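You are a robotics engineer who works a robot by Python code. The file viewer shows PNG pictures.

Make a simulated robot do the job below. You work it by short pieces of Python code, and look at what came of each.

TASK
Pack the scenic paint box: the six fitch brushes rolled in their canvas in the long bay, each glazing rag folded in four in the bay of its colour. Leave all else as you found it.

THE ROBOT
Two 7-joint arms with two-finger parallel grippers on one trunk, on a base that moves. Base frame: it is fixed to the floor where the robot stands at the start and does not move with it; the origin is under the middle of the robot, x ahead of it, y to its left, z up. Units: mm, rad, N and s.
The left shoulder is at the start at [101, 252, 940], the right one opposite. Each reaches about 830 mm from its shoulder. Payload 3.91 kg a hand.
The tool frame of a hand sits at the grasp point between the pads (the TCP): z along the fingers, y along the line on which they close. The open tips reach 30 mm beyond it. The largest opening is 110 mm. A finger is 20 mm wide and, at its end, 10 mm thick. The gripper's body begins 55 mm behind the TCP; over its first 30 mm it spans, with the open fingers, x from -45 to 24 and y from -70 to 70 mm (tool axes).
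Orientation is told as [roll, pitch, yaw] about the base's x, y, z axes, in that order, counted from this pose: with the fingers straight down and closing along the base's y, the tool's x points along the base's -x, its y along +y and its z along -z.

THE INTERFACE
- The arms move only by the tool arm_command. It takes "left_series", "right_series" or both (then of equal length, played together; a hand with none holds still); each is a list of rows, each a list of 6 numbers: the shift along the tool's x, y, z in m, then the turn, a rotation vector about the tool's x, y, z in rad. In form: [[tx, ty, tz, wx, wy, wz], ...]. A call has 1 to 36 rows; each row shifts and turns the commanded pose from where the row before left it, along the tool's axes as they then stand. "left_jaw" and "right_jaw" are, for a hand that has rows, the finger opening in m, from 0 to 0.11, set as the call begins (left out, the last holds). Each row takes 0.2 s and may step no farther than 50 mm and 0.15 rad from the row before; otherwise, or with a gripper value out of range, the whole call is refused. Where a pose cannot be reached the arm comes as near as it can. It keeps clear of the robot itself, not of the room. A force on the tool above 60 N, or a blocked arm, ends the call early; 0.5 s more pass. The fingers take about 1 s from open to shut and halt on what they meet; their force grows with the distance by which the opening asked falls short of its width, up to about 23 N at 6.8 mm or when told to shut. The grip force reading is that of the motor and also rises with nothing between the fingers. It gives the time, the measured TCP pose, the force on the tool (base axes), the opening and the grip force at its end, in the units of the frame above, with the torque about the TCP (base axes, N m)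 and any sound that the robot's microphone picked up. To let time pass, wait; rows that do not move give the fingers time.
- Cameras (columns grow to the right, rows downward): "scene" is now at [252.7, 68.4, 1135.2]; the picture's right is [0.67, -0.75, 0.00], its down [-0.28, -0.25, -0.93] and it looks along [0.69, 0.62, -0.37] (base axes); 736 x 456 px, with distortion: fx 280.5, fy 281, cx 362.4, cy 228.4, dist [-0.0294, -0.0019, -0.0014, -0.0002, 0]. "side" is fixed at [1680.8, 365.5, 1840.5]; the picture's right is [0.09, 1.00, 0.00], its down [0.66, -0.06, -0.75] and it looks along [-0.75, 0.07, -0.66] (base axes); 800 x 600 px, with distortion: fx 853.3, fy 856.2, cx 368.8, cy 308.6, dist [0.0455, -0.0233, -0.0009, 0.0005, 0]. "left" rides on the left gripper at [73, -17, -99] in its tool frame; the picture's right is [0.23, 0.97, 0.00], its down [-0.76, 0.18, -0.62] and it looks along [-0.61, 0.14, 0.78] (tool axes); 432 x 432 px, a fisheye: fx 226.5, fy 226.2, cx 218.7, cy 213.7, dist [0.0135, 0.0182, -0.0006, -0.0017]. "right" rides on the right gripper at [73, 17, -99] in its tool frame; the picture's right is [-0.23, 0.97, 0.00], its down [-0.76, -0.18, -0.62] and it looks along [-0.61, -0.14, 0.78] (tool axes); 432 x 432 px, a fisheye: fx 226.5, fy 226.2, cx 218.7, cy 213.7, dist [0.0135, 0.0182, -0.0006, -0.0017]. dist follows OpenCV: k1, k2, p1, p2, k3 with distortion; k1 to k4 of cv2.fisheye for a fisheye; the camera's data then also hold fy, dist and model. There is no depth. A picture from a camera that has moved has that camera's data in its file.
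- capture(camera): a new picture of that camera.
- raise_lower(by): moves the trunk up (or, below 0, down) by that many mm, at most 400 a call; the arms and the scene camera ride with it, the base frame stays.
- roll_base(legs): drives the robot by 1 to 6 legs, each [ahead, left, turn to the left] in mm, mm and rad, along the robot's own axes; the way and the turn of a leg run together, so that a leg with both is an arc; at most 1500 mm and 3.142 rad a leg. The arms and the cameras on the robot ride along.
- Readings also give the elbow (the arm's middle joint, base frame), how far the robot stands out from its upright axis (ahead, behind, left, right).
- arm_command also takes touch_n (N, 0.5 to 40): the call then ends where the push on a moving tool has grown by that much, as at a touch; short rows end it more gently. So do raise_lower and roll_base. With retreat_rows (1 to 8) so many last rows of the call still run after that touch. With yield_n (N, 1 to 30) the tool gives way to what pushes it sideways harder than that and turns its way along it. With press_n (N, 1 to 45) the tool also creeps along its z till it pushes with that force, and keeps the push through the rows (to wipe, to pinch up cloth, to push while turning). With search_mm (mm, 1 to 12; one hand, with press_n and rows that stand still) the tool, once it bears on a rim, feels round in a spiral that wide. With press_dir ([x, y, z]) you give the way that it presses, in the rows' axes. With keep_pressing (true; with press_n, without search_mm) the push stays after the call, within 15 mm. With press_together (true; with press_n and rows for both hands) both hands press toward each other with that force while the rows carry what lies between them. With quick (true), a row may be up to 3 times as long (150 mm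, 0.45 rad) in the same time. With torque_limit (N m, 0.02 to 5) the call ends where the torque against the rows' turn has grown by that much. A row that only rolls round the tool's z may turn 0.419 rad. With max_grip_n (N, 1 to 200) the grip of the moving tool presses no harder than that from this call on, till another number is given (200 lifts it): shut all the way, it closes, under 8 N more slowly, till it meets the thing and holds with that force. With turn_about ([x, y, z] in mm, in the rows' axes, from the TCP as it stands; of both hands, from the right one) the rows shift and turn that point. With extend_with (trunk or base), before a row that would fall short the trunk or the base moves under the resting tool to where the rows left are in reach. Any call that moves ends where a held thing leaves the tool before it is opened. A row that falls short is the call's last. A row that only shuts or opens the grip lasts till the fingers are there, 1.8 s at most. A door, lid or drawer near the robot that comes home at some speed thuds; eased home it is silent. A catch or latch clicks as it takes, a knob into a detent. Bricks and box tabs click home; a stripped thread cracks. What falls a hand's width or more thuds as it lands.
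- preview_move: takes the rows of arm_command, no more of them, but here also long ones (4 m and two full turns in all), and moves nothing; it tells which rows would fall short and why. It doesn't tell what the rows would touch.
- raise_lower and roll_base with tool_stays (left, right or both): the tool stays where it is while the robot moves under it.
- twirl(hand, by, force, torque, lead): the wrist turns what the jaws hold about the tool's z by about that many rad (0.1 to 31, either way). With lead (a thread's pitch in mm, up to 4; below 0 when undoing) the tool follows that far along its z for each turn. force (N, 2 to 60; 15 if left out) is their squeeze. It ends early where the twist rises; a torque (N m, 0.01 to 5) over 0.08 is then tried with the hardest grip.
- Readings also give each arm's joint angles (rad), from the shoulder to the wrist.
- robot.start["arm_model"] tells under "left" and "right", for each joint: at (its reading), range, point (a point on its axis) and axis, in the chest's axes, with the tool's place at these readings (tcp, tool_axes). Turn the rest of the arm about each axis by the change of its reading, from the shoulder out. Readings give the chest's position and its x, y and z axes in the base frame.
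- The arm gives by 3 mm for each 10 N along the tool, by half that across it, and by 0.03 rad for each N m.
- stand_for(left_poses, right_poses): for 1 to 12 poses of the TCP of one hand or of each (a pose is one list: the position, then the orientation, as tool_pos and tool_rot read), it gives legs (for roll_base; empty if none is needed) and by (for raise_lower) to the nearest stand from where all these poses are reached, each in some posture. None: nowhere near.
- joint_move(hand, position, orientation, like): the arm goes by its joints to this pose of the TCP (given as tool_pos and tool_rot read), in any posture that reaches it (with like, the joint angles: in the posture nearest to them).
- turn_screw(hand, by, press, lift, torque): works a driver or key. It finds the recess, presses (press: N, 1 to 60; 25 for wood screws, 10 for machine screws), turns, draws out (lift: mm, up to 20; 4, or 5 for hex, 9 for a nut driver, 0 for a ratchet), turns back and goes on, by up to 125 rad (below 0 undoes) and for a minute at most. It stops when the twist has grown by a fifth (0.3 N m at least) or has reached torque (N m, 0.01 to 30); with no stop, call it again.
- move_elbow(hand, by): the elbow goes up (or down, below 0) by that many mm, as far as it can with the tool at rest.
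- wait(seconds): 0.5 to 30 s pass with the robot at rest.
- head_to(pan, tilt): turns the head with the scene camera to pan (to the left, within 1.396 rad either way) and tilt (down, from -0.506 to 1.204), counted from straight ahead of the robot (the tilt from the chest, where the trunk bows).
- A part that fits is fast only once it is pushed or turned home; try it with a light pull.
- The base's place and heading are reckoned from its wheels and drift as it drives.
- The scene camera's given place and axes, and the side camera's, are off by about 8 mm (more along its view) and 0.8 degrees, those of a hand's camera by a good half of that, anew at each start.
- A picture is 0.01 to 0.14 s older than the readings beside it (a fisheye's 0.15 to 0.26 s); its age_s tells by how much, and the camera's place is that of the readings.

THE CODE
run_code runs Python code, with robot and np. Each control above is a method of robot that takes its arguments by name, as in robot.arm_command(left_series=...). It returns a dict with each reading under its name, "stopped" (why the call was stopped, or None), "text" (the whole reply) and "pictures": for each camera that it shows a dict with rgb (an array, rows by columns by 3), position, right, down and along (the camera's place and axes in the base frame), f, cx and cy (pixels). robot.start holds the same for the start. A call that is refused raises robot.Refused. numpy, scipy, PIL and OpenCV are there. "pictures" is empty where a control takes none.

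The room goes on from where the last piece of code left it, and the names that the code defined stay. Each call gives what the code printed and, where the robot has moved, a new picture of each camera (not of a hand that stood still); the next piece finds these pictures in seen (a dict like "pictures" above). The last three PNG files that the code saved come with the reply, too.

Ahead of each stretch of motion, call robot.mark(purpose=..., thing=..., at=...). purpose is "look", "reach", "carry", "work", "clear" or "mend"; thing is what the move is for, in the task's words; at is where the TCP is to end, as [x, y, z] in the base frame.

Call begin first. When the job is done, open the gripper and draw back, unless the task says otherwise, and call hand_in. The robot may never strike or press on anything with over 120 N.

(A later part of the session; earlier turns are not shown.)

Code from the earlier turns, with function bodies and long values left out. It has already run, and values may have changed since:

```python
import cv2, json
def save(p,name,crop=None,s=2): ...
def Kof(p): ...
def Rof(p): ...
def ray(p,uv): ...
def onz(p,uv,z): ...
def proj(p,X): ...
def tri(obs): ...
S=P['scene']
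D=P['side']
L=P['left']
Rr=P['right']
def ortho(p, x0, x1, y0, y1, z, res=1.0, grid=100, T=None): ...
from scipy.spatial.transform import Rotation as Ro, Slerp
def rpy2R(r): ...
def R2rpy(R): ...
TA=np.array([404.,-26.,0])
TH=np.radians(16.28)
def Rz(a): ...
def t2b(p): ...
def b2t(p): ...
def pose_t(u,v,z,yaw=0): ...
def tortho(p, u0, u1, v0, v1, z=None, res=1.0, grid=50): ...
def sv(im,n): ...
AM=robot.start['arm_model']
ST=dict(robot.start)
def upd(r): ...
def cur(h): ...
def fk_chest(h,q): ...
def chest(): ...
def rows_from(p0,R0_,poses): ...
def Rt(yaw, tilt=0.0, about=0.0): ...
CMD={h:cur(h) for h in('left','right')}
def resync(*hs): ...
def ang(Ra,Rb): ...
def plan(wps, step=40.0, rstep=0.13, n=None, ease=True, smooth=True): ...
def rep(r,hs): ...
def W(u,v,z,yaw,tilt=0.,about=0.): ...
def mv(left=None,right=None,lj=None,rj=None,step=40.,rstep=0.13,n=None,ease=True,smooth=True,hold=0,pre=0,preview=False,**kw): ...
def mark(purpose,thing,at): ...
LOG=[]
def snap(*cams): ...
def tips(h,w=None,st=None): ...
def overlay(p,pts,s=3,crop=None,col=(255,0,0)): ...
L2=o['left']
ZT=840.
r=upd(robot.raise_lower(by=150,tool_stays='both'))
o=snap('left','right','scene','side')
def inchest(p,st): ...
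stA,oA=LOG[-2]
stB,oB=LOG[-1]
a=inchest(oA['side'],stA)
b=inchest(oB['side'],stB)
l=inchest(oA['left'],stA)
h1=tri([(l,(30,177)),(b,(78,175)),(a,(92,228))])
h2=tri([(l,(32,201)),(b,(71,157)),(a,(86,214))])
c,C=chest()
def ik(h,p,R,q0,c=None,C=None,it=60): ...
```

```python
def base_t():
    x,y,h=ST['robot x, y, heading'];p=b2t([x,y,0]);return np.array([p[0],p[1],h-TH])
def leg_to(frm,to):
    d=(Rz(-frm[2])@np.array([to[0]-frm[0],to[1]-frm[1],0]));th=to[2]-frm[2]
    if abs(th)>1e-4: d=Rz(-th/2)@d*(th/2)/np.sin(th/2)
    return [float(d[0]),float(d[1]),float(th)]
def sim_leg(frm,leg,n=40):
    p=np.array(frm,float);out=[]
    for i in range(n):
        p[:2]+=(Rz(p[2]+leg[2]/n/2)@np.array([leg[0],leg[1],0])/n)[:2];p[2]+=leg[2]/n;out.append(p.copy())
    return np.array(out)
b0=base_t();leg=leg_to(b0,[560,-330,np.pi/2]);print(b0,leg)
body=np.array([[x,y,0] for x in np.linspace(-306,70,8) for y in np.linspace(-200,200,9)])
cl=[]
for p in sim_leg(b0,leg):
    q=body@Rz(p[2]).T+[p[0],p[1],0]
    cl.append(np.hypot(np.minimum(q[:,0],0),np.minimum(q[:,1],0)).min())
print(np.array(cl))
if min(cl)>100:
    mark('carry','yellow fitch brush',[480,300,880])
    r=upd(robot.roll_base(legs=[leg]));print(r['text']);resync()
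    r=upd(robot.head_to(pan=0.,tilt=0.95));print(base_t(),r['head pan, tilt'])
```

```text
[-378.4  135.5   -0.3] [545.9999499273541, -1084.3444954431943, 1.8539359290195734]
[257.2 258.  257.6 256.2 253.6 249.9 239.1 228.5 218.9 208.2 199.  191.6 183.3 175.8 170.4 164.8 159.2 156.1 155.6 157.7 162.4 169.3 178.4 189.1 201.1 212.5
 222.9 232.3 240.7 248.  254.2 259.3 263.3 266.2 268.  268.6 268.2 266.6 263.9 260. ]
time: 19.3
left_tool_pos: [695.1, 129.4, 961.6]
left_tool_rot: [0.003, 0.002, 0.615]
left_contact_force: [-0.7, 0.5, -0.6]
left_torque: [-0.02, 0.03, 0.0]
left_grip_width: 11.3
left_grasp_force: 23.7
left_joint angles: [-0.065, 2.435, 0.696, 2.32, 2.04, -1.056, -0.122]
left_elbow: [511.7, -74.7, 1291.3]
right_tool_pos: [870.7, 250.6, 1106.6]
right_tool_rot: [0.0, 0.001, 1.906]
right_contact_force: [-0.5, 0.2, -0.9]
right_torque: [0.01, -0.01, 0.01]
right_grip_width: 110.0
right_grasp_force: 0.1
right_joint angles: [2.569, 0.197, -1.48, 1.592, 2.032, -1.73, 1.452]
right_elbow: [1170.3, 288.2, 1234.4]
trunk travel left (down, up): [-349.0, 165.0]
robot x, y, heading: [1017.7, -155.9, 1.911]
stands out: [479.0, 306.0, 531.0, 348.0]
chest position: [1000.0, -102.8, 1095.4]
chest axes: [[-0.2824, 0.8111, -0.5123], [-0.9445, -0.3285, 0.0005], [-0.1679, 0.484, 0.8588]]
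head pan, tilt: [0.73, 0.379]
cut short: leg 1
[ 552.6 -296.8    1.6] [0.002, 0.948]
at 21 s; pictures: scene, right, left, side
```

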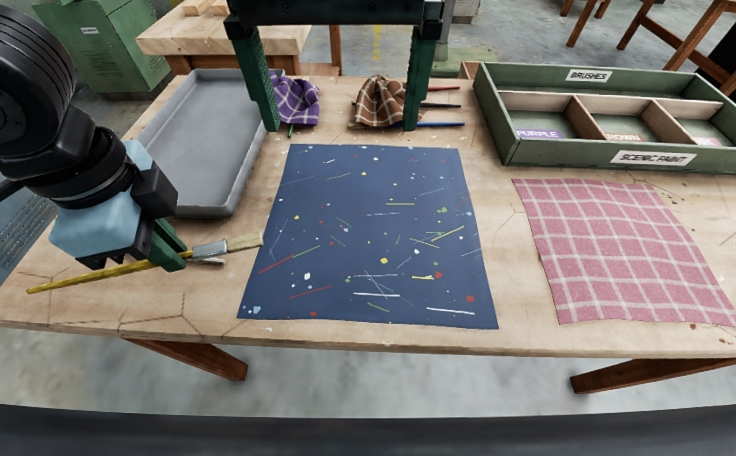

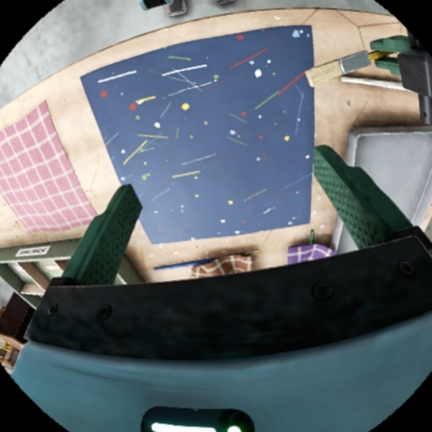

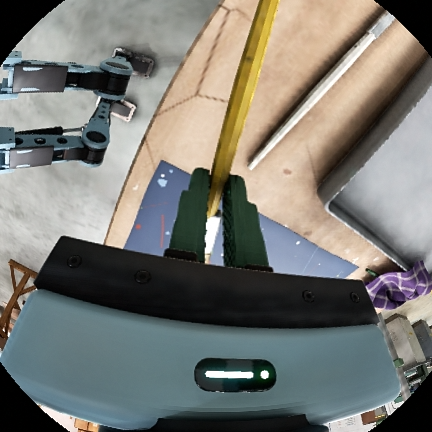

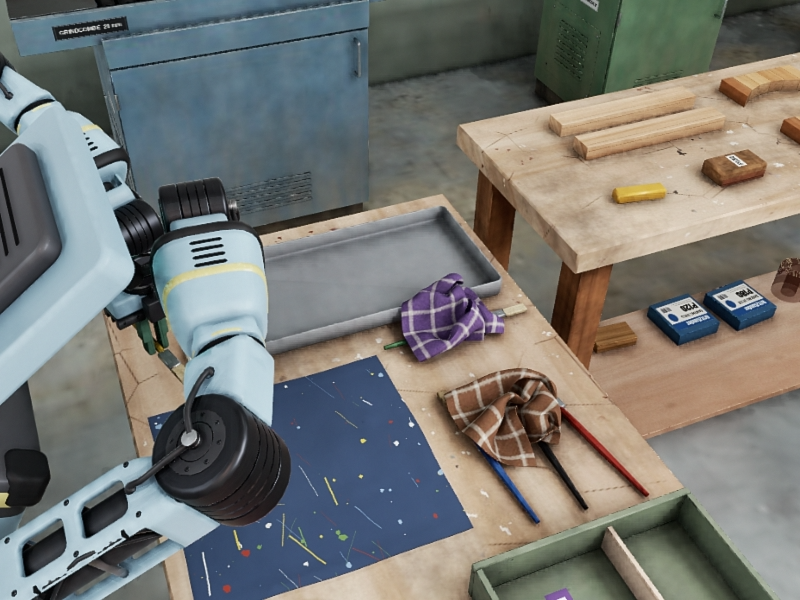

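```python
print({k:v for k,v in ST.items() if not k.startswith(('left','right','arm_model','text'))})
from scipy.optimize import least_squares
DC={c:np.zeros(6) for c in('scene','left','right','side')}
FR0=(TA.copy(),TH)
def totab(p,cam,fr=None,dc=None):
    if cam=='side': fr=FR0
    ta,th=fr or (TA,TH);d=DC[cam] if dc is None else dc
    R=Rof(p);pos=np.array(p['position'],float)+R.T@d[:3];R=Ro.from_rotvec(d[3:]).as_matrix().T@R
    q=dict(p);q['position']=(pos-ta)@Rz(th);R=R@Rz(th)
    q['right'],q['down'],q['along']=R;q['cam']=cam;q['raw']=p
    return q
def tortho(p,u0,u1,v0,v1,z=None,res=1.,grid=50):
    if z is None: z=ZT
    us=np.arange(u0,u1,res);vs=np.arange(v1,v0,-res)
    U,V=np.meshgrid(us,vs)
    uv=proj(p,np.c_[U.ravel(),V.ravel(),np.full(U.size,z)]).reshape(U.shape+(2,)).astype(np.float32)
    im=cv2.remap(p['rgb'],uv[...,0],uv[...,1],cv2.INTER_CUBIC)
    if grid:
        ov=im.copy()
        gu=np.arange(np.ceil(u0/grid)*grid,u1,grid);gv=np.arange(np.ceil(v0/grid)*grid,v1,grid)
        for u in gu: c=int(round((u-u0)/res));cv2.line(ov,(c,0),(c,im.shape[0]),(0,255,255),1)
        for v in gv: r=int(round((v1-v)/res));cv2.line(ov,(0,r),(im.shape[1],r),(0,255,255),1)
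        im=cv2.addWeighted(im,0.75,ov,0.25,0)
        for u in gu: c=int(round((u-u0)/res));cv2.putText(im,str(int(u)),(c+2,12),0,0.42,(255,0,0),1)
        for v in gv: r=int(round((v1-v)/res));cv2.putText(im,str(int(v)),(2,r-2),0,0.42,(255,0,0),1)
    return im
o1=snap('scene','left','right','side')
sv(tortho(totab(o1['scene'],'scene'),-50,1450,-50,760,res=1),'a.png')
sv(tortho(totab(o1['right'],'right'),-50,1450,-50,760,res=1),'b.png')
sv(tortho(totab(D,'side'),-50,1450,-50,760,res=1),'c.png')
```

```text
{'stopped': None, 'time': 20.8, 'trunk travel left (down, up)': [-349.0, 165.0], 'robot x, y, heading': [1017.6, -156.0, 1.911], 'stands out': [479.0, 306.0, 531.0, 348.0], 'chest position': [999.4, -102.3, 1096.2], 'chest axes': [[-0.2819, 0.8113, -0.5122], [-0.9446, -0.3282, 0.0], [-0.1681, 0.4838, 0.8589]], 'head pan, tilt': [0.002, 0.948], 'pictures': {'scene': {'position': array([ 252.7,   68.4, 1135.2]), 'right': array([ 0.7, -0.7,  0. ]), 'down': array([-0.3, -0.2, -0.9]), 'along': array([ 0.7,  0.6, -0.4]), 'f': 280.5, 'cx': 362.4, 'cy': 228.4, 'fy': 281.0, 'dist': array([-0., -0., -0., -0.,  0.]), 'model': 'radial', 'age_s': 0.049, 'rgb': array([[[ 70,  99, 113],
        [ 72, 101, 114],
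        [ 73, 102, 115],
        ...,
        [ 17,  20,  21],
        [ 16,  20,  21],
        [ 16,  20,  20]],

       [[ 70, 100, 113],
        [ 72, 101, 114],
        [ 71, 100, 113],
        ...,
        [ 16,  19,  19],
        [ 16,  19,  19],
        [ 17,  21,  19]],

       [[ 70,  99, 112],
        [ 70,  99, 112],
        [ 70,  99, 113],
        ...,
        [ 18,  20,  19],
        [ 21,  22,  21],
        [ 23,  24,  22]],

       ...,

       [[172, 194, 204],
        [173, 196, 206],
        [174, 196, 206],
        ...,
        [133, 139, 136],
        [135, 141, 138],
        [138, 143, 140]],

       [[173, 195, 206],
        [174, 196, 206],
        [173, 194, 205],
        ...,
        [132, 138, 135],
        [132, 137, 135],
        [136, 141, 139]],

       [[172, 194, 205],
        [172, 194, 204],
        [173, 194, 204],
        ...,
        [130, 135, 133],
        [130, 135, 133],
        [133, 139, 135]]], shape=(456, 736, 3), dtype=uint8)}, 'right': {'position': array([ 357.8,   23.1, 1205.5]), 'right': array([ 0.2,  1. , -0. ]), 'down': array([ 0.8, -0.2,  0.6]), 'along': array([ 0.6, -0.1, -0.8]), 'f': 226.5, 'cx': 218.7, 'cy': 213.7, 'fy': 226.2, 'dist': array([ 0.,  0., -0., -0.]), 'model': 'fisheye', 'age_s': 0.189, 'rgb': array([[[0, 0, 0],
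        [1, 0, 0],
        [1, 1, 0],
        ...,
        [0, 0, 0],
        [1, 1, 0],
        [1, 0, 0]],

       [[1, 0, 1],
        [0, 0, 0],
        [0, 0, 0],
        ...,
        [1, 1, 1],
        [0, 1, 0],
        [0, 0, 0]],

       [[0, 0, 0],
        [0, 0, 0],
        [0, 0, 0],
        ...,
        [0, 0, 0],
        [0, 0, 0],
        [0, 0, 0]],

       ...,

       [[1, 0, 0],
        [0, 0, 0],
        [0, 0, 0],
        ...,
        [0, 0, 0],
        [0, 0, 0],
        [1, 1, 2]],

       [[0, 0, 0],
        [0, 0, 0],
        [0, 0, 0],
        ...,
        [0, 0, 0],
        [0, 0, 0],
        [0, 0, 1]],

       [[2, 0, 0],
        [0, 0, 0],
        [0, 0, 0],
        ...,
        [0, 0, 0],
        [0, 0, 0],
        [1, 1, 0]]], shape=(432, 432, 3), dtype=uint8)}, 'left': {'position': array([ 297.8,  367.2, 1191.6]), 'right': array([-0.2,  1. , -0. ]), 'down': array([0.8, 0.2, 0.6]), 'along': array([ 0.6,  0.1, -0.8]), 'f': 226.5, 'cx': 218.7, 'cy': 213.7, 'fy': 226.2, 'dist': array([ 0.,  0., -0., -0.]), 'model': 'fisheye', 'age_s': 0.207, 'rgb': array([[[2, 0, 1],
        [1, 1, 1],
        [0, 0, 0],
        ...,
        [0, 1, 1],
        [0, 0, 0],
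        [0, 1, 0]],

       [[0, 0, 0],
        [0, 0, 0],
        [1, 0, 0],
        ...,
        [0, 0, 0],
        [0, 0, 0],
        [0, 0, 0]],

       [[0, 0, 0],
        [0, 0, 0],
        [0, 0, 0],
        ...,
        [0, 0, 0],
        [0, 0, 0],
        [0, 0, 0]],

       ...,

       [[0, 0, 1],
        [0, 0, 0],
        [0, 0, 0],
        ...,
        [1, 0, 0],
        [0, 0, 0],
        [0, 0, 0]],

       [[0, 0, 0],
        [1, 1, 1],
        [0, 1, 0],
        ...,
        [1, 0, 0],
        [1, 0, 0],
        [0, 0, 0]],

       [[1, 0, 0],
        [1, 2, 1],
        [0, 1, 0],
        ...,
        [0, 0, 0],
        [0, 0, 0],
        [0, 0, 0]]], shape=(432, 432, 3), dtype=uint8)}, 'side': {'position': array([1680.8,  365.5, 1840.5]), 'right': array([0.1, 1. , 0. ]), 'down': array([ 0.7, -0.1, -0.7]), 'along': array([-0.7,  0.1, -0.7]), 'f': 853.3, 'cx': 368.8, 'cy': 308.6, 'fy': 856.2, 'dist': array([ 0., -0., -0.,  0.,  0.]), 'model': 'radial', 'age_s': 0.072, 'rgb': array([[[111, 121, 112],
        [113, 122, 114],
        [113, 122, 114],
        ...,
        [ 53,  57,  50],
        [ 53,  56,  50],
        [ 52,  55,  48]],

       [[111, 120, 111],
        [111, 120, 112],
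        [112, 122, 113],
        ...,
        [ 45,  48,  42],
        [ 44,  46,  41],
        [ 45,  48,  43]],

       [[112, 120, 112],
        [112, 121, 113],
        [113, 123, 113],
        ...,
        [ 42,  44,  41],
        [ 42,  45,  41],
        [ 42,  46,  41]],

       ...,

       [[100, 104,  99],
        [ 97, 101,  96],
        [ 98, 102,  96],
        ...,
        [165, 169, 168],
        [165, 169, 168],
        [165, 169, 169]],

       [[100, 104,  99],
        [101, 104,  99],
        [101, 105,  99],
        ...,
        [165, 170, 169],
        [165, 169, 168],
        [164, 167, 167]],

       [[101, 105, 100],
        [103, 107, 101],
        [102, 106, 100],
        ...,
        [167, 172, 170],
        [164, 169, 167],
        [166, 169, 167]]], shape=(600, 800, 3), dtype=uint8)}}, 'stopped in row 4 (left hand)': "the force on the tool changed by as much as was asked; the commanded pose now lies on the row's line, as far along as the tool got", 'cut short': 'leg 1'}
at 21 s; pictures: a.png, b.png, c.png
```

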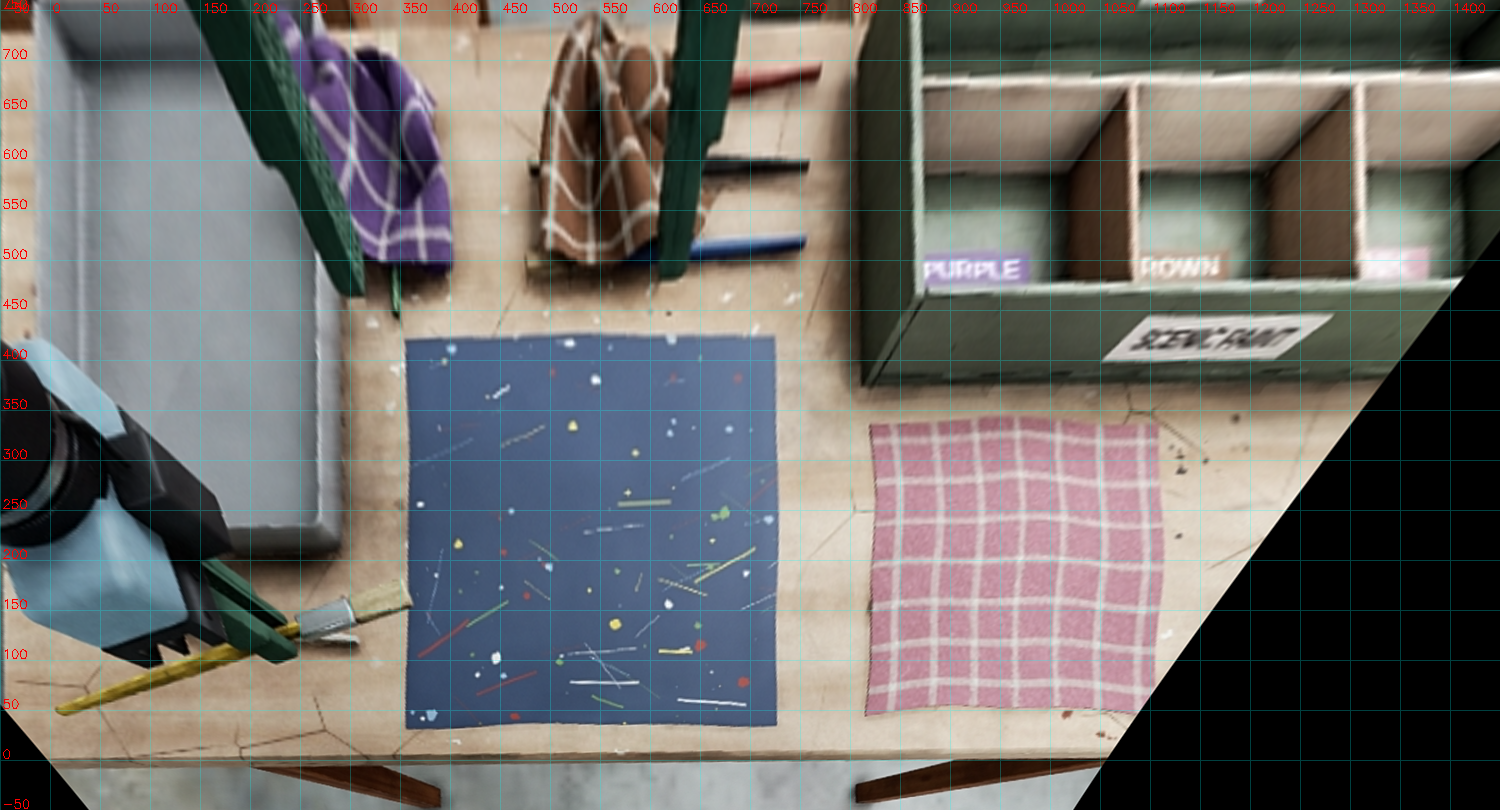

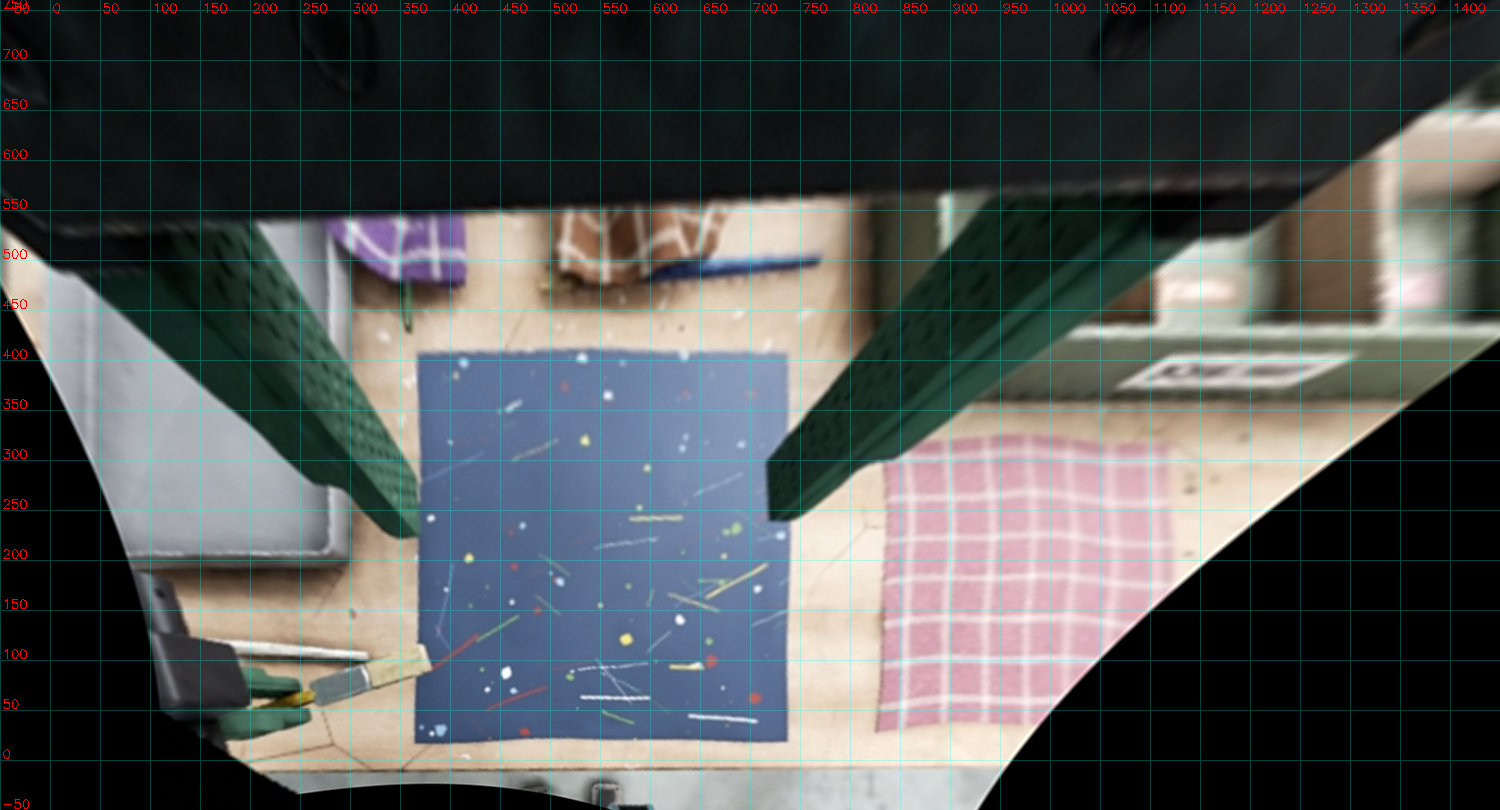

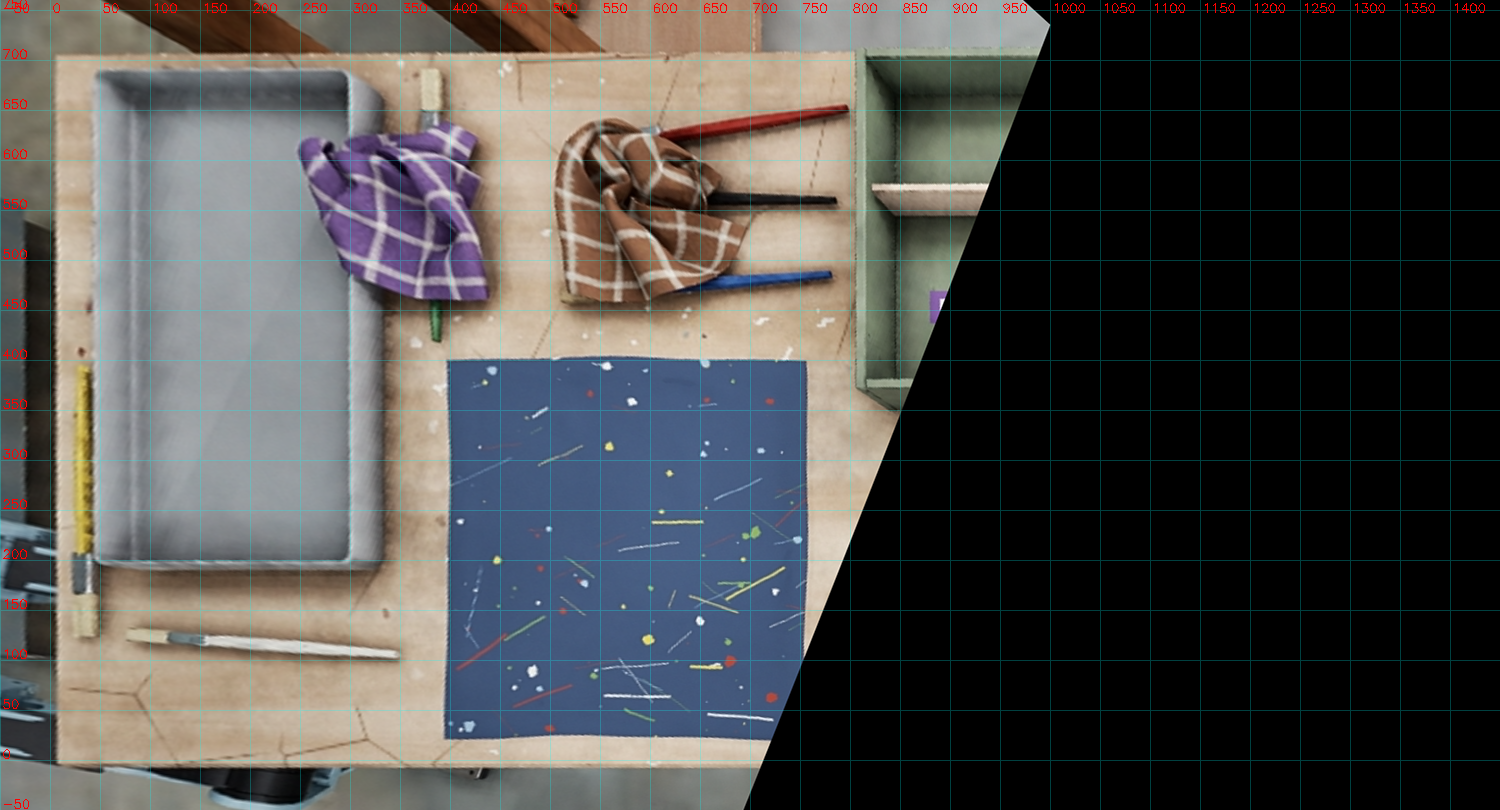

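```python
ST.pop('pictures',None)
sideT=totab(D,'side')
# landmarks (as seen in side ortho)
LM=[(442,390),(556,394),(582,359),(540,367),(719,359),(559,314),(619,287),(655,311),(710,309),(490,348),(409,239),(447,200),(498,231),(535,178),(610,245),(703,226),(746,220),(724,168),(649,139),(598,121),(680,99),(482,89),(477,71),(418,33),(721,63),(499,31),(573,153),(488,157),(600,172),(692,201),(654,395)]
NC=len(LM)
LM+=[(335,147),(317,21),(85,66),(233,4),(366,418),(711,439),(775,437),(637,449),(498,528),(455,692),(612,418),(654,424),(351,696),(31,408),(385,332),(736,406)]
LMp=np.array([[u,v,842 if i<NC else 840] for i,(u,v) in enumerate(LM)],float)
LMpx=proj(sideT,LMp*[1,1,0]+[0,0,840])
def patch(p,X,half,res=0.5,blur=0):
    im=tortho(p,X[0]-half,X[0]+half+res/2,X[1]-half-res/2,X[1]+half,X[2],res,0).astype(np.float32)
    if blur: im=cv2.GaussianBlur(im,(0,0),blur/res)
    return im
def match(ref,p,X,off=(0,0),half=14,srch=8,res=0.5,blur=1.0):
    t=patch(ref,X,half,res,blur);X2=np.array(X,float)+[off[0],off[1],0]
    im=patch(p,X2,half+srch,res,0.4)
    m=cv2.matchTemplate(im,t,cv2.TM_CCOEFF_NORMED);_,mx,_,(c,r)=cv2.minMaxLoc(m)
    if not(0<c<m.shape[1]-1 and 0<r<m.shape[0]-1): return 0,X2
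    dc=0.5*(m[r,c-1]-m[r,c+1])/(m[r,c-1]-2*m[r,c]+m[r,c+1]-1e-9);dr=0.5*(m[r-1,c]-m[r+1,c])/(m[r-1,c]-2*m[r,c]+m[r+1,c]-1e-9)
    return mx,X2+[(c+dc)*res-srch,srch-(r+dr)*res,0]
FR={0:(TA.copy(),TH),1:(TA.copy(),TH)}
PICS=[(S,'scene',0),(L,'left',0),(Rr,'right',0),(L2,'left',0),(oB['scene'],'scene',0),(oB['left'],'left',0),(oB['right'],'right',0),(o1['scene'],'scene',1),(o1['right'],'right',1),(o1['left'],'left',1)]
def domatch(srch,thr=0.7):
    OB=[];ref=totab(D,'side')
    for k,(p,cam,s) in enumerate(PICS):
        q=totab(p,cam,FR[s]);res=[]
        for i in range(len(LM)):
            X=onz(ref,LMpx[i],LMp[i,2]);uv=proj(q,X)
            if not(5<uv[0]<p['rgb'].shape[1]-5 and 5<uv[1]<p['rgb'].shape[0]-5): continue
            mx,X2=match(ref,q,X,srch=srch,half=16)
            if mx>thr: res.append((i,X2-X,proj(q,X2)))
        if res:
            dd=np.array([r_[1] for r_ in res]);med=np.median(dd,0)
            res=[r_ for r_ in res if np.linalg.norm(r_[1]-med)<max(srch/3,3)]
            print(k,cam,s,len(res),med);OB+=[(k,r_[0],r_[2]) for r_ in res]
    return OB
OB=domatch(45)
```

```text
0 scene 0 31 [-2.3 17.7  0. ]
1 left 0 5 [-10.7   7.5   0. ]
2 right 0 5 [-8.2 11.4  0. ]
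3 left 0 5 [-30.    2.8   0. ]
4 scene 0 24 [-8.9 15.6  0. ]
5 left 0 4 [-19.6   8.8   0. ]
6 right 0 4 [-9.7 12.3  0. ]
7 scene 1 42 [-35.9  18.9   0. ]
8 right 1 40 [-24.4   3.    0. ]
9 left 1 6 [-19.4   6.9   0. ]
at 21 s; pictures: none, as the robot has not moved
```

```python
def BA(OB,extra=None):
    cams=['scene','left','right','side'];sts=[s for s in FR if s!=0];n=len(LM)
    sig={'scene':(6,0.011),'side':(6,0.011),'left':(3,0.006),'right':(3,0.006)}
    x0=np.r_[np.concatenate([DC[c]*[1,1,1,1000,1000,1000] for c in cams]),np.concatenate([[FR[s][0][0],FR[s][0][1],FR[s][1]*1000] for s in sts]),LMp[:,:2].ravel(),LMp[0,2]]
    def unpack(x):
        dc={c:x[6*i:6*i+6]/[1,1,1,1000,1000,1000] for i,c in enumerate(cams)};fr={0:FR[0]}
        for j,s in enumerate(sts): a=x[24+3*j:27+3*j];fr[s]=(np.array([a[0],a[1],0]),a[2]/1000)
        X=np.c_[x[24+3*len(sts):-1].reshape(-1,2),np.full(n,840.)];X[:NC,2]=x[-1]
        return dc,fr,X
    byk={}
    for k,i,uv in OB: byk.setdefault(k,[]).append((i,uv))
    def f(x,show=False):
        dc,fr,X=unpack(x);r=[(proj(totab(D,'side',dc=dc['side']),X)-LMpx).ravel()/0.3]
        for k,l in byk.items():
            p,cam,s=PICS[k];e=proj(totab(p,cam,fr[s],dc[cam]),X[[i for i,_ in l]])-np.array([uv for _,uv in l])
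            if show: print(k,cam,len(l),'rms px %.2f med %.2f'%(np.sqrt((e**2).mean()),np.median(np.abs(e))))
            r.append(e.ravel()/(0.5 if len(l)<12 else 0.8))
        for c in cams: r.append(dc[c][:3]/sig[c][0]);r.append(dc[c][3:]/sig[c][1])
        r.append([(x[-1]-842)/1.5])
        if extra: r.append(extra(dc,fr))
        return np.concatenate(r)
    s=least_squares(f,x0,loss='soft_l1',max_nfev=60);f(s.x,True)
    dc,fr,X=unpack(s.x);DC.update(dc);FR.update(fr);LMp[:]=X
    for c in cams: print(c,DC[c][:3],np.degrees(DC[c][3:]))
    for s_ in sts: print(s_,FR[s_][0],np.degrees(FR[s_][1]))
    print('canvas z',X[0,2])
# fingertip constraints (inner tip corners)
tipobs=[(L,'left',LOG[0][0],0,[(0,(134.2,155.7)),(2,(133.2,180)),(4,(297.8,189.8)),(6,(287,211))])]
sv(overlay(Rr,tips('right',st=LOG[0][0]),5,(100,130,380,270)),'a.png')
BA([o_ for o_ in OB if o_[0] in(0,1,2,4,6,7,8)])
OB=domatch(7,0.72);BA(OB)
```

```text
0 scene 31 rms px 0.22 med 0.13
1 left 5 rms px 0.17 med 0.17
2 right 5 rms px 0.32 med 0.19
4 scene 24 rms px 0.20 med 0.11
6 right 4 rms px 0.31 med 0.23
7 scene 42 rms px 0.14 med 0.07
8 right 40 rms px 0.35 med 0.08
scene [13.5  6.5  7.7] [0.1 0.1 0. ]
left [ 0.2 -0.6 -2. ] [-0.1  0.1 -0.1]
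right [-0.9  1.  14.8] [-0.4 -0.  -0.3]
side [ 0.8 -1.1  1.1] [0.2 0.1 0.4]
1 [394.4 -32.8   0. ] 17.238551005795088
canvas z 840.9174048396466
0 scene 0 29 [-0.4  0.3  0. ]
1 left 0 5 [0.1 0.4 0. ]
2 right 0 5 [-0.1 -1.   0. ]
3 left 0 1 [-2.7 -3.3  0. ]
4 scene 0 24 [-0.4 -0.1  0. ]
5 left 0 4 [-4.1  3.   0. ]
6 right 0 5 [0.8 0.5 0. ]
7 scene 1 43 [-0.   0.1  0. ]
8 right 1 37 [-0.  0.  0.]
9 left 1 6 [ 1.7 -1.4  0. ]
0 scene 29 rms px 0.21 med 0.13
1 left 5 rms px 0.21 med 0.17
2 right 5 rms px 0.51 med 0.25
3 left 1 rms px 1.29 med 1.29
4 scene 24 rms px 0.16 med 0.08
5 left 4 rms px 0.53 med 0.46
6 right 5 rms px 0.25 med 0.18
7 scene 43 rms px 0.19 med 0.07
8 right 37 rms px 0.17 med 0.09
9 left 6 rms px 0.26 med 0.17
scene [13.6  7.6  8.2] [ 0.2 -0.  -0. ]
left [ 0.5 -2.5 -2.1] [-0.3  0.2 -0. ]
right [-0.7  0.4 14.7] [-0.3  0.1 -0.4]
side [ 0.6 -2.5  5.3] [0.2 0.2 0.3]
1 [396.  -35.1   0. ] 17.247101972405805
canvas z 841.0762500100274
at 21 s; pictures: a.png
```

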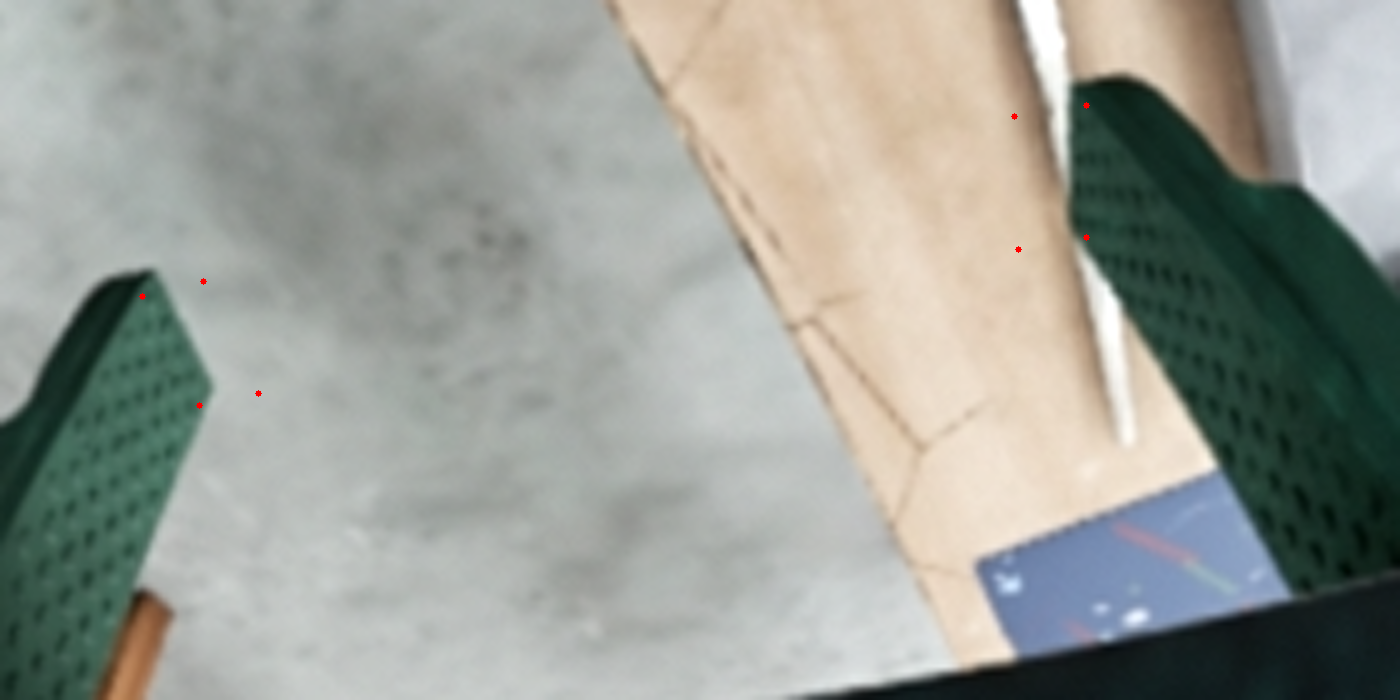

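```python
tipobs=[(L,'left',[(134.3,155.5),(133.1,180.9),(297.1,189.5),(286.5,210.1)]),(Rr,'right',[(130.1,183.5),(142.1,206.9),(313.9,146.1),(313.3,173.1)])]
def extra(dc,fr,show=False):
    r=[]
    for p,cam,uv in tipobs:
        X=tips(cam,st=LOG[0][0])[[0,2,4,6]];X=(X-FR0[0])@Rz(FR0[1])
        e=proj(totab(p,cam,FR0,dc[cam]),X)-np.array(uv);r.append(e.ravel()/0.8)
        if show: print(cam,e)
    return np.concatenate(r)
BA(OB,extra);extra(DC,FR,True)
TA,TH=FR[1][0].copy(),FR[1][1]
print(base_t())
def snapT(*cams):
    o=snap(*cams);LOG[-1]=LOG[-1]+((TA.copy(),TH),)
    return {c:totab(o[c],c) for c in o}
def seenT(): return {c:totab(seen[c],c) for c in seen}
sv(tortho(totab(o1['scene'],'scene'),-50,1450,-50,760,res=1),'a.png')
sv(tortho(totab(D,'side'),-50,950,-50,760,res=0.7),'b.png')
q=totab(o1['scene'],'scene')
print('legs',onz(q,(246,378),0),onz(q,(574,388),0),onz(q,(248,366),0),onz(q,(571,377),0))
sv(overlay(q,None,2),'c.png')
```

```text
0 scene 29 rms px 0.19 med 0.13
1 left 5 rms px 0.33 med 0.09
2 right 5 rms px 0.61 med 0.27
3 left 1 rms px 1.44 med 1.41
4 scene 24 rms px 0.17 med 0.12
5 left 4 rms px 0.41 med 0.32
6 right 5 rms px 0.19 med 0.11
7 scene 43 rms px 0.19 med 0.07
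8 right 37 rms px 0.20 med 0.14
9 left 6 rms px 0.35 med 0.34
scene [12.3  7.   9.6] [0.1 0.  0. ]
left [ 0.5 -0.8 -1.1] [-0.   0.2 -0. ]
right [-0.2 -0.7 16.5] [-0.3  0.1 -0.4]
side [-0.7 -2.5 11.9] [0.2 0.2 0.3]
1 [397.3 -34.9   0. ] 17.232612466030268
canvas z 841.0166686111811
left [[ 0.3 -0. ]
 [ 0.5  1. ]
 [-0.2 -0.1]
 [-0.7  1.5]]
right [[ 1.4 -1.6]
 [ 1.8 -0.1]
 [-0.9  0. ]
 [-0.2  2.9]]
[ 556.6 -299.4    1.6]
legs [100.1  52.    0. ] [1384.2   52.6    0. ] [96.7 95.6  0. ] [1386.7   91.9    0. ]
at 21 s; pictures: a.png, b.png, c.png
```

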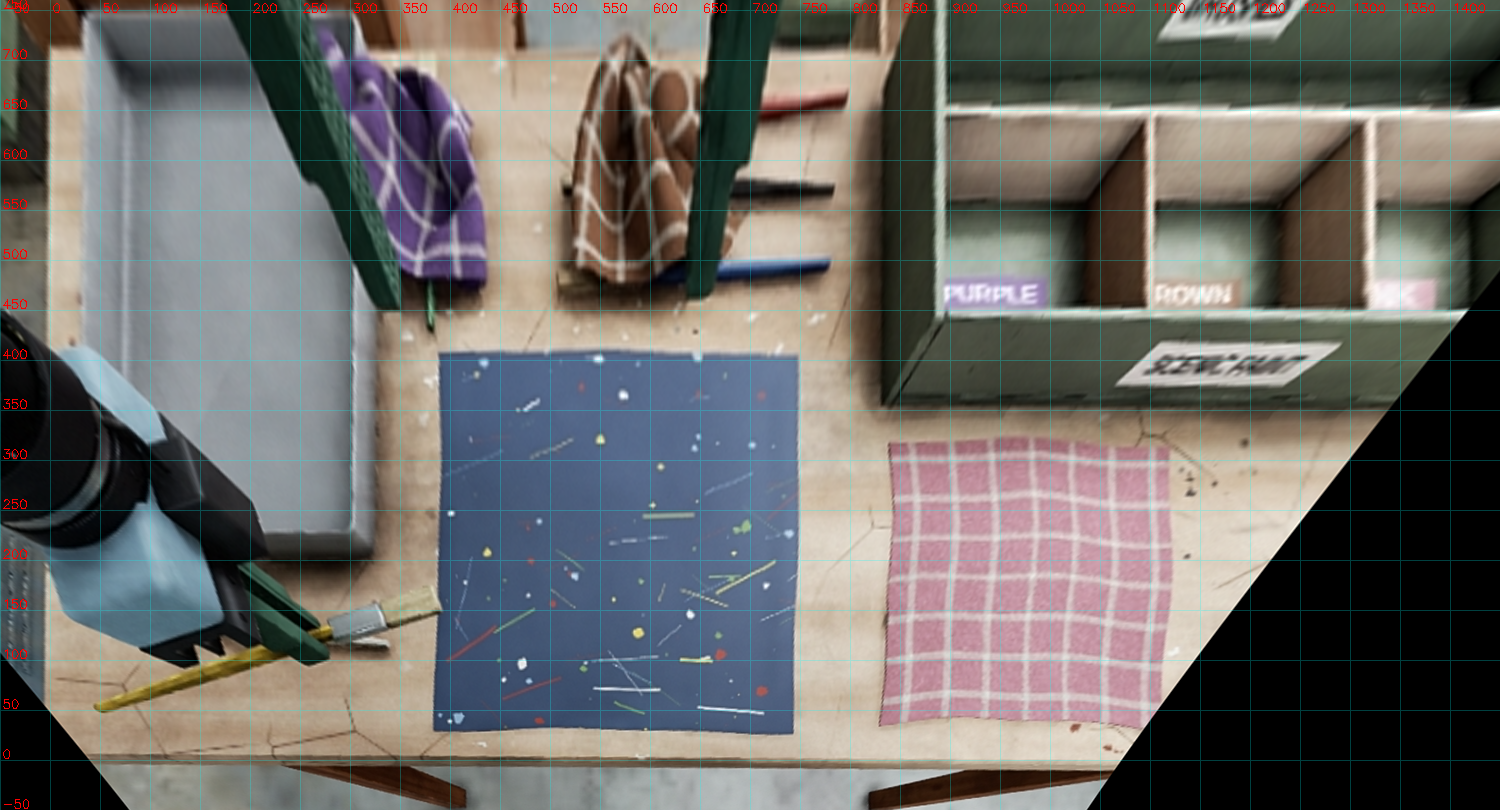

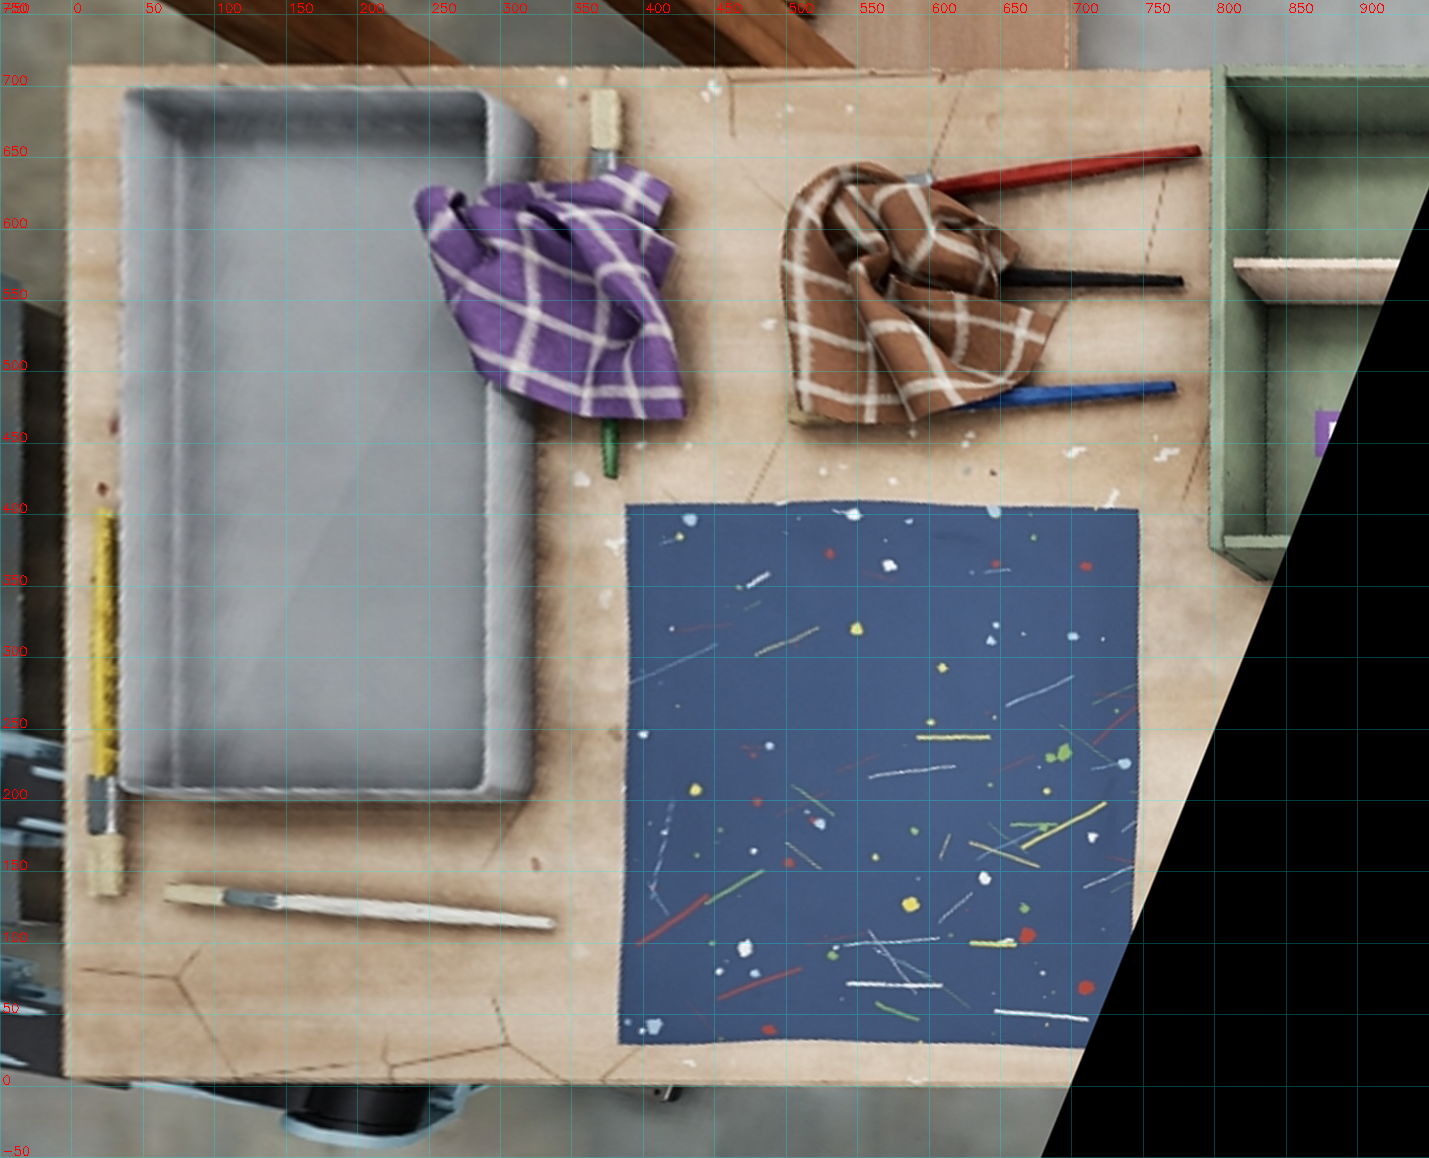

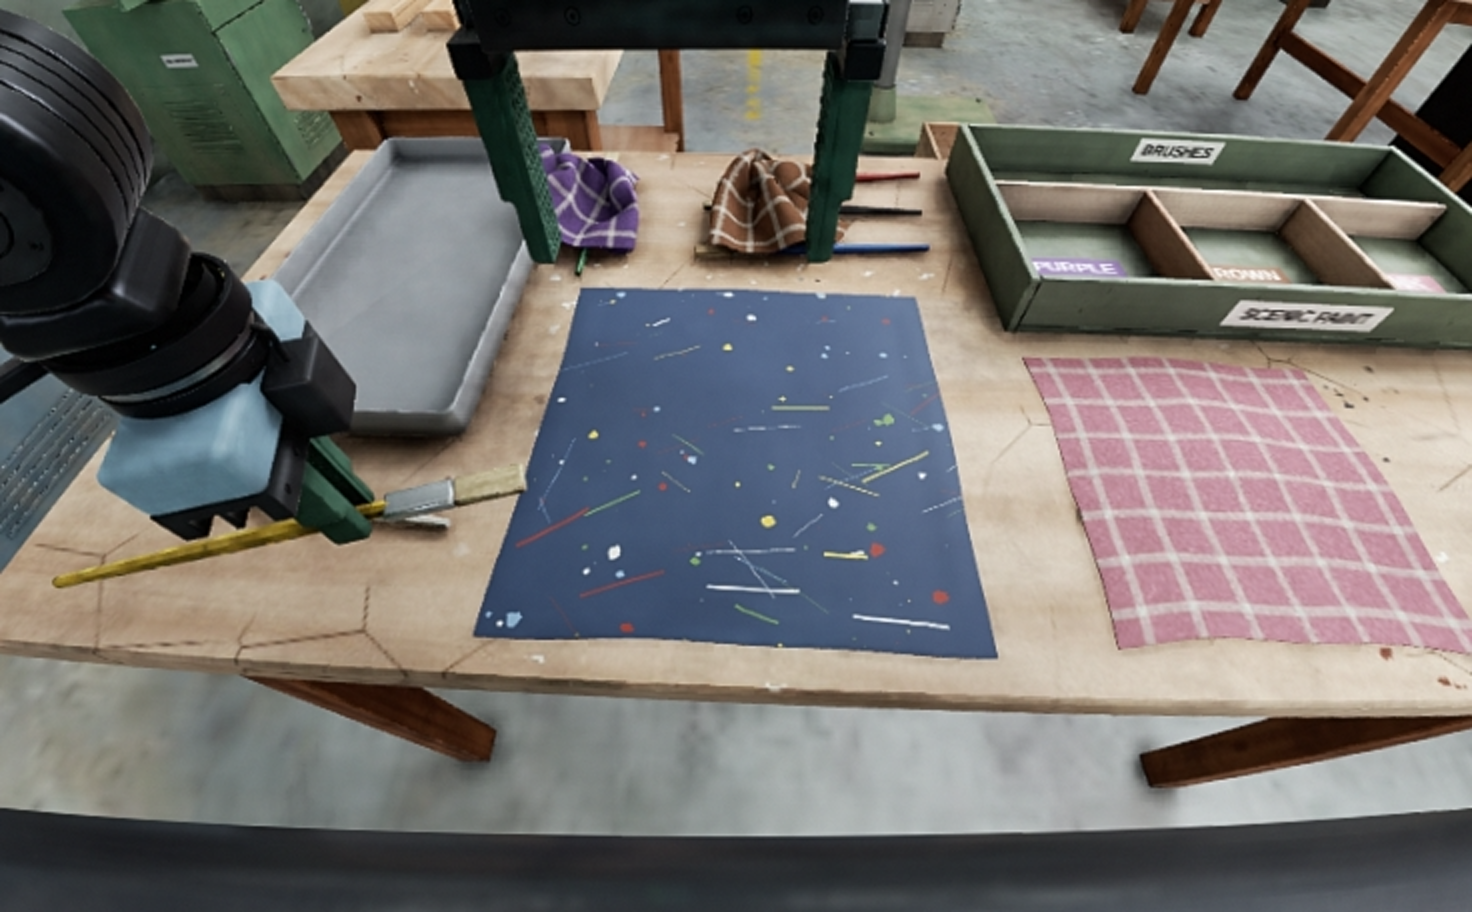

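```python
resync()
print(b2t(CMD['left'][0]),b2t(CMD['right'][0]))
lw=[W(450,190,965,-82),W(597,298,915,-90),W(597,298,878,-90)]
rw=[W(680,190,1070,40),W(810,260,1010,75),W(830,275,1000,85)]
r=mv(left=lw,right=rw,preview=True)
if 'short' not in r['text']:
    mark('carry','yellow fitch brush',[597,298,876])
    r=mv(left=lw,right=rw,rj=34)
```

```text
[332.5  68.6 961.6] [ 536.2  132.3 1106.6]
13 rows: left hand would fall short: row 5, 6, 7, 8, 9, 10, 11 (row 5: joint 2 at its end (1 is at the shoulder); short by 7.0 mm and 0.017 rad; another posture of the arm reaches the last pose; with extend_with the robot looks for a place from which the rows are in reach)
at 21 s; pictures: scene, side
```

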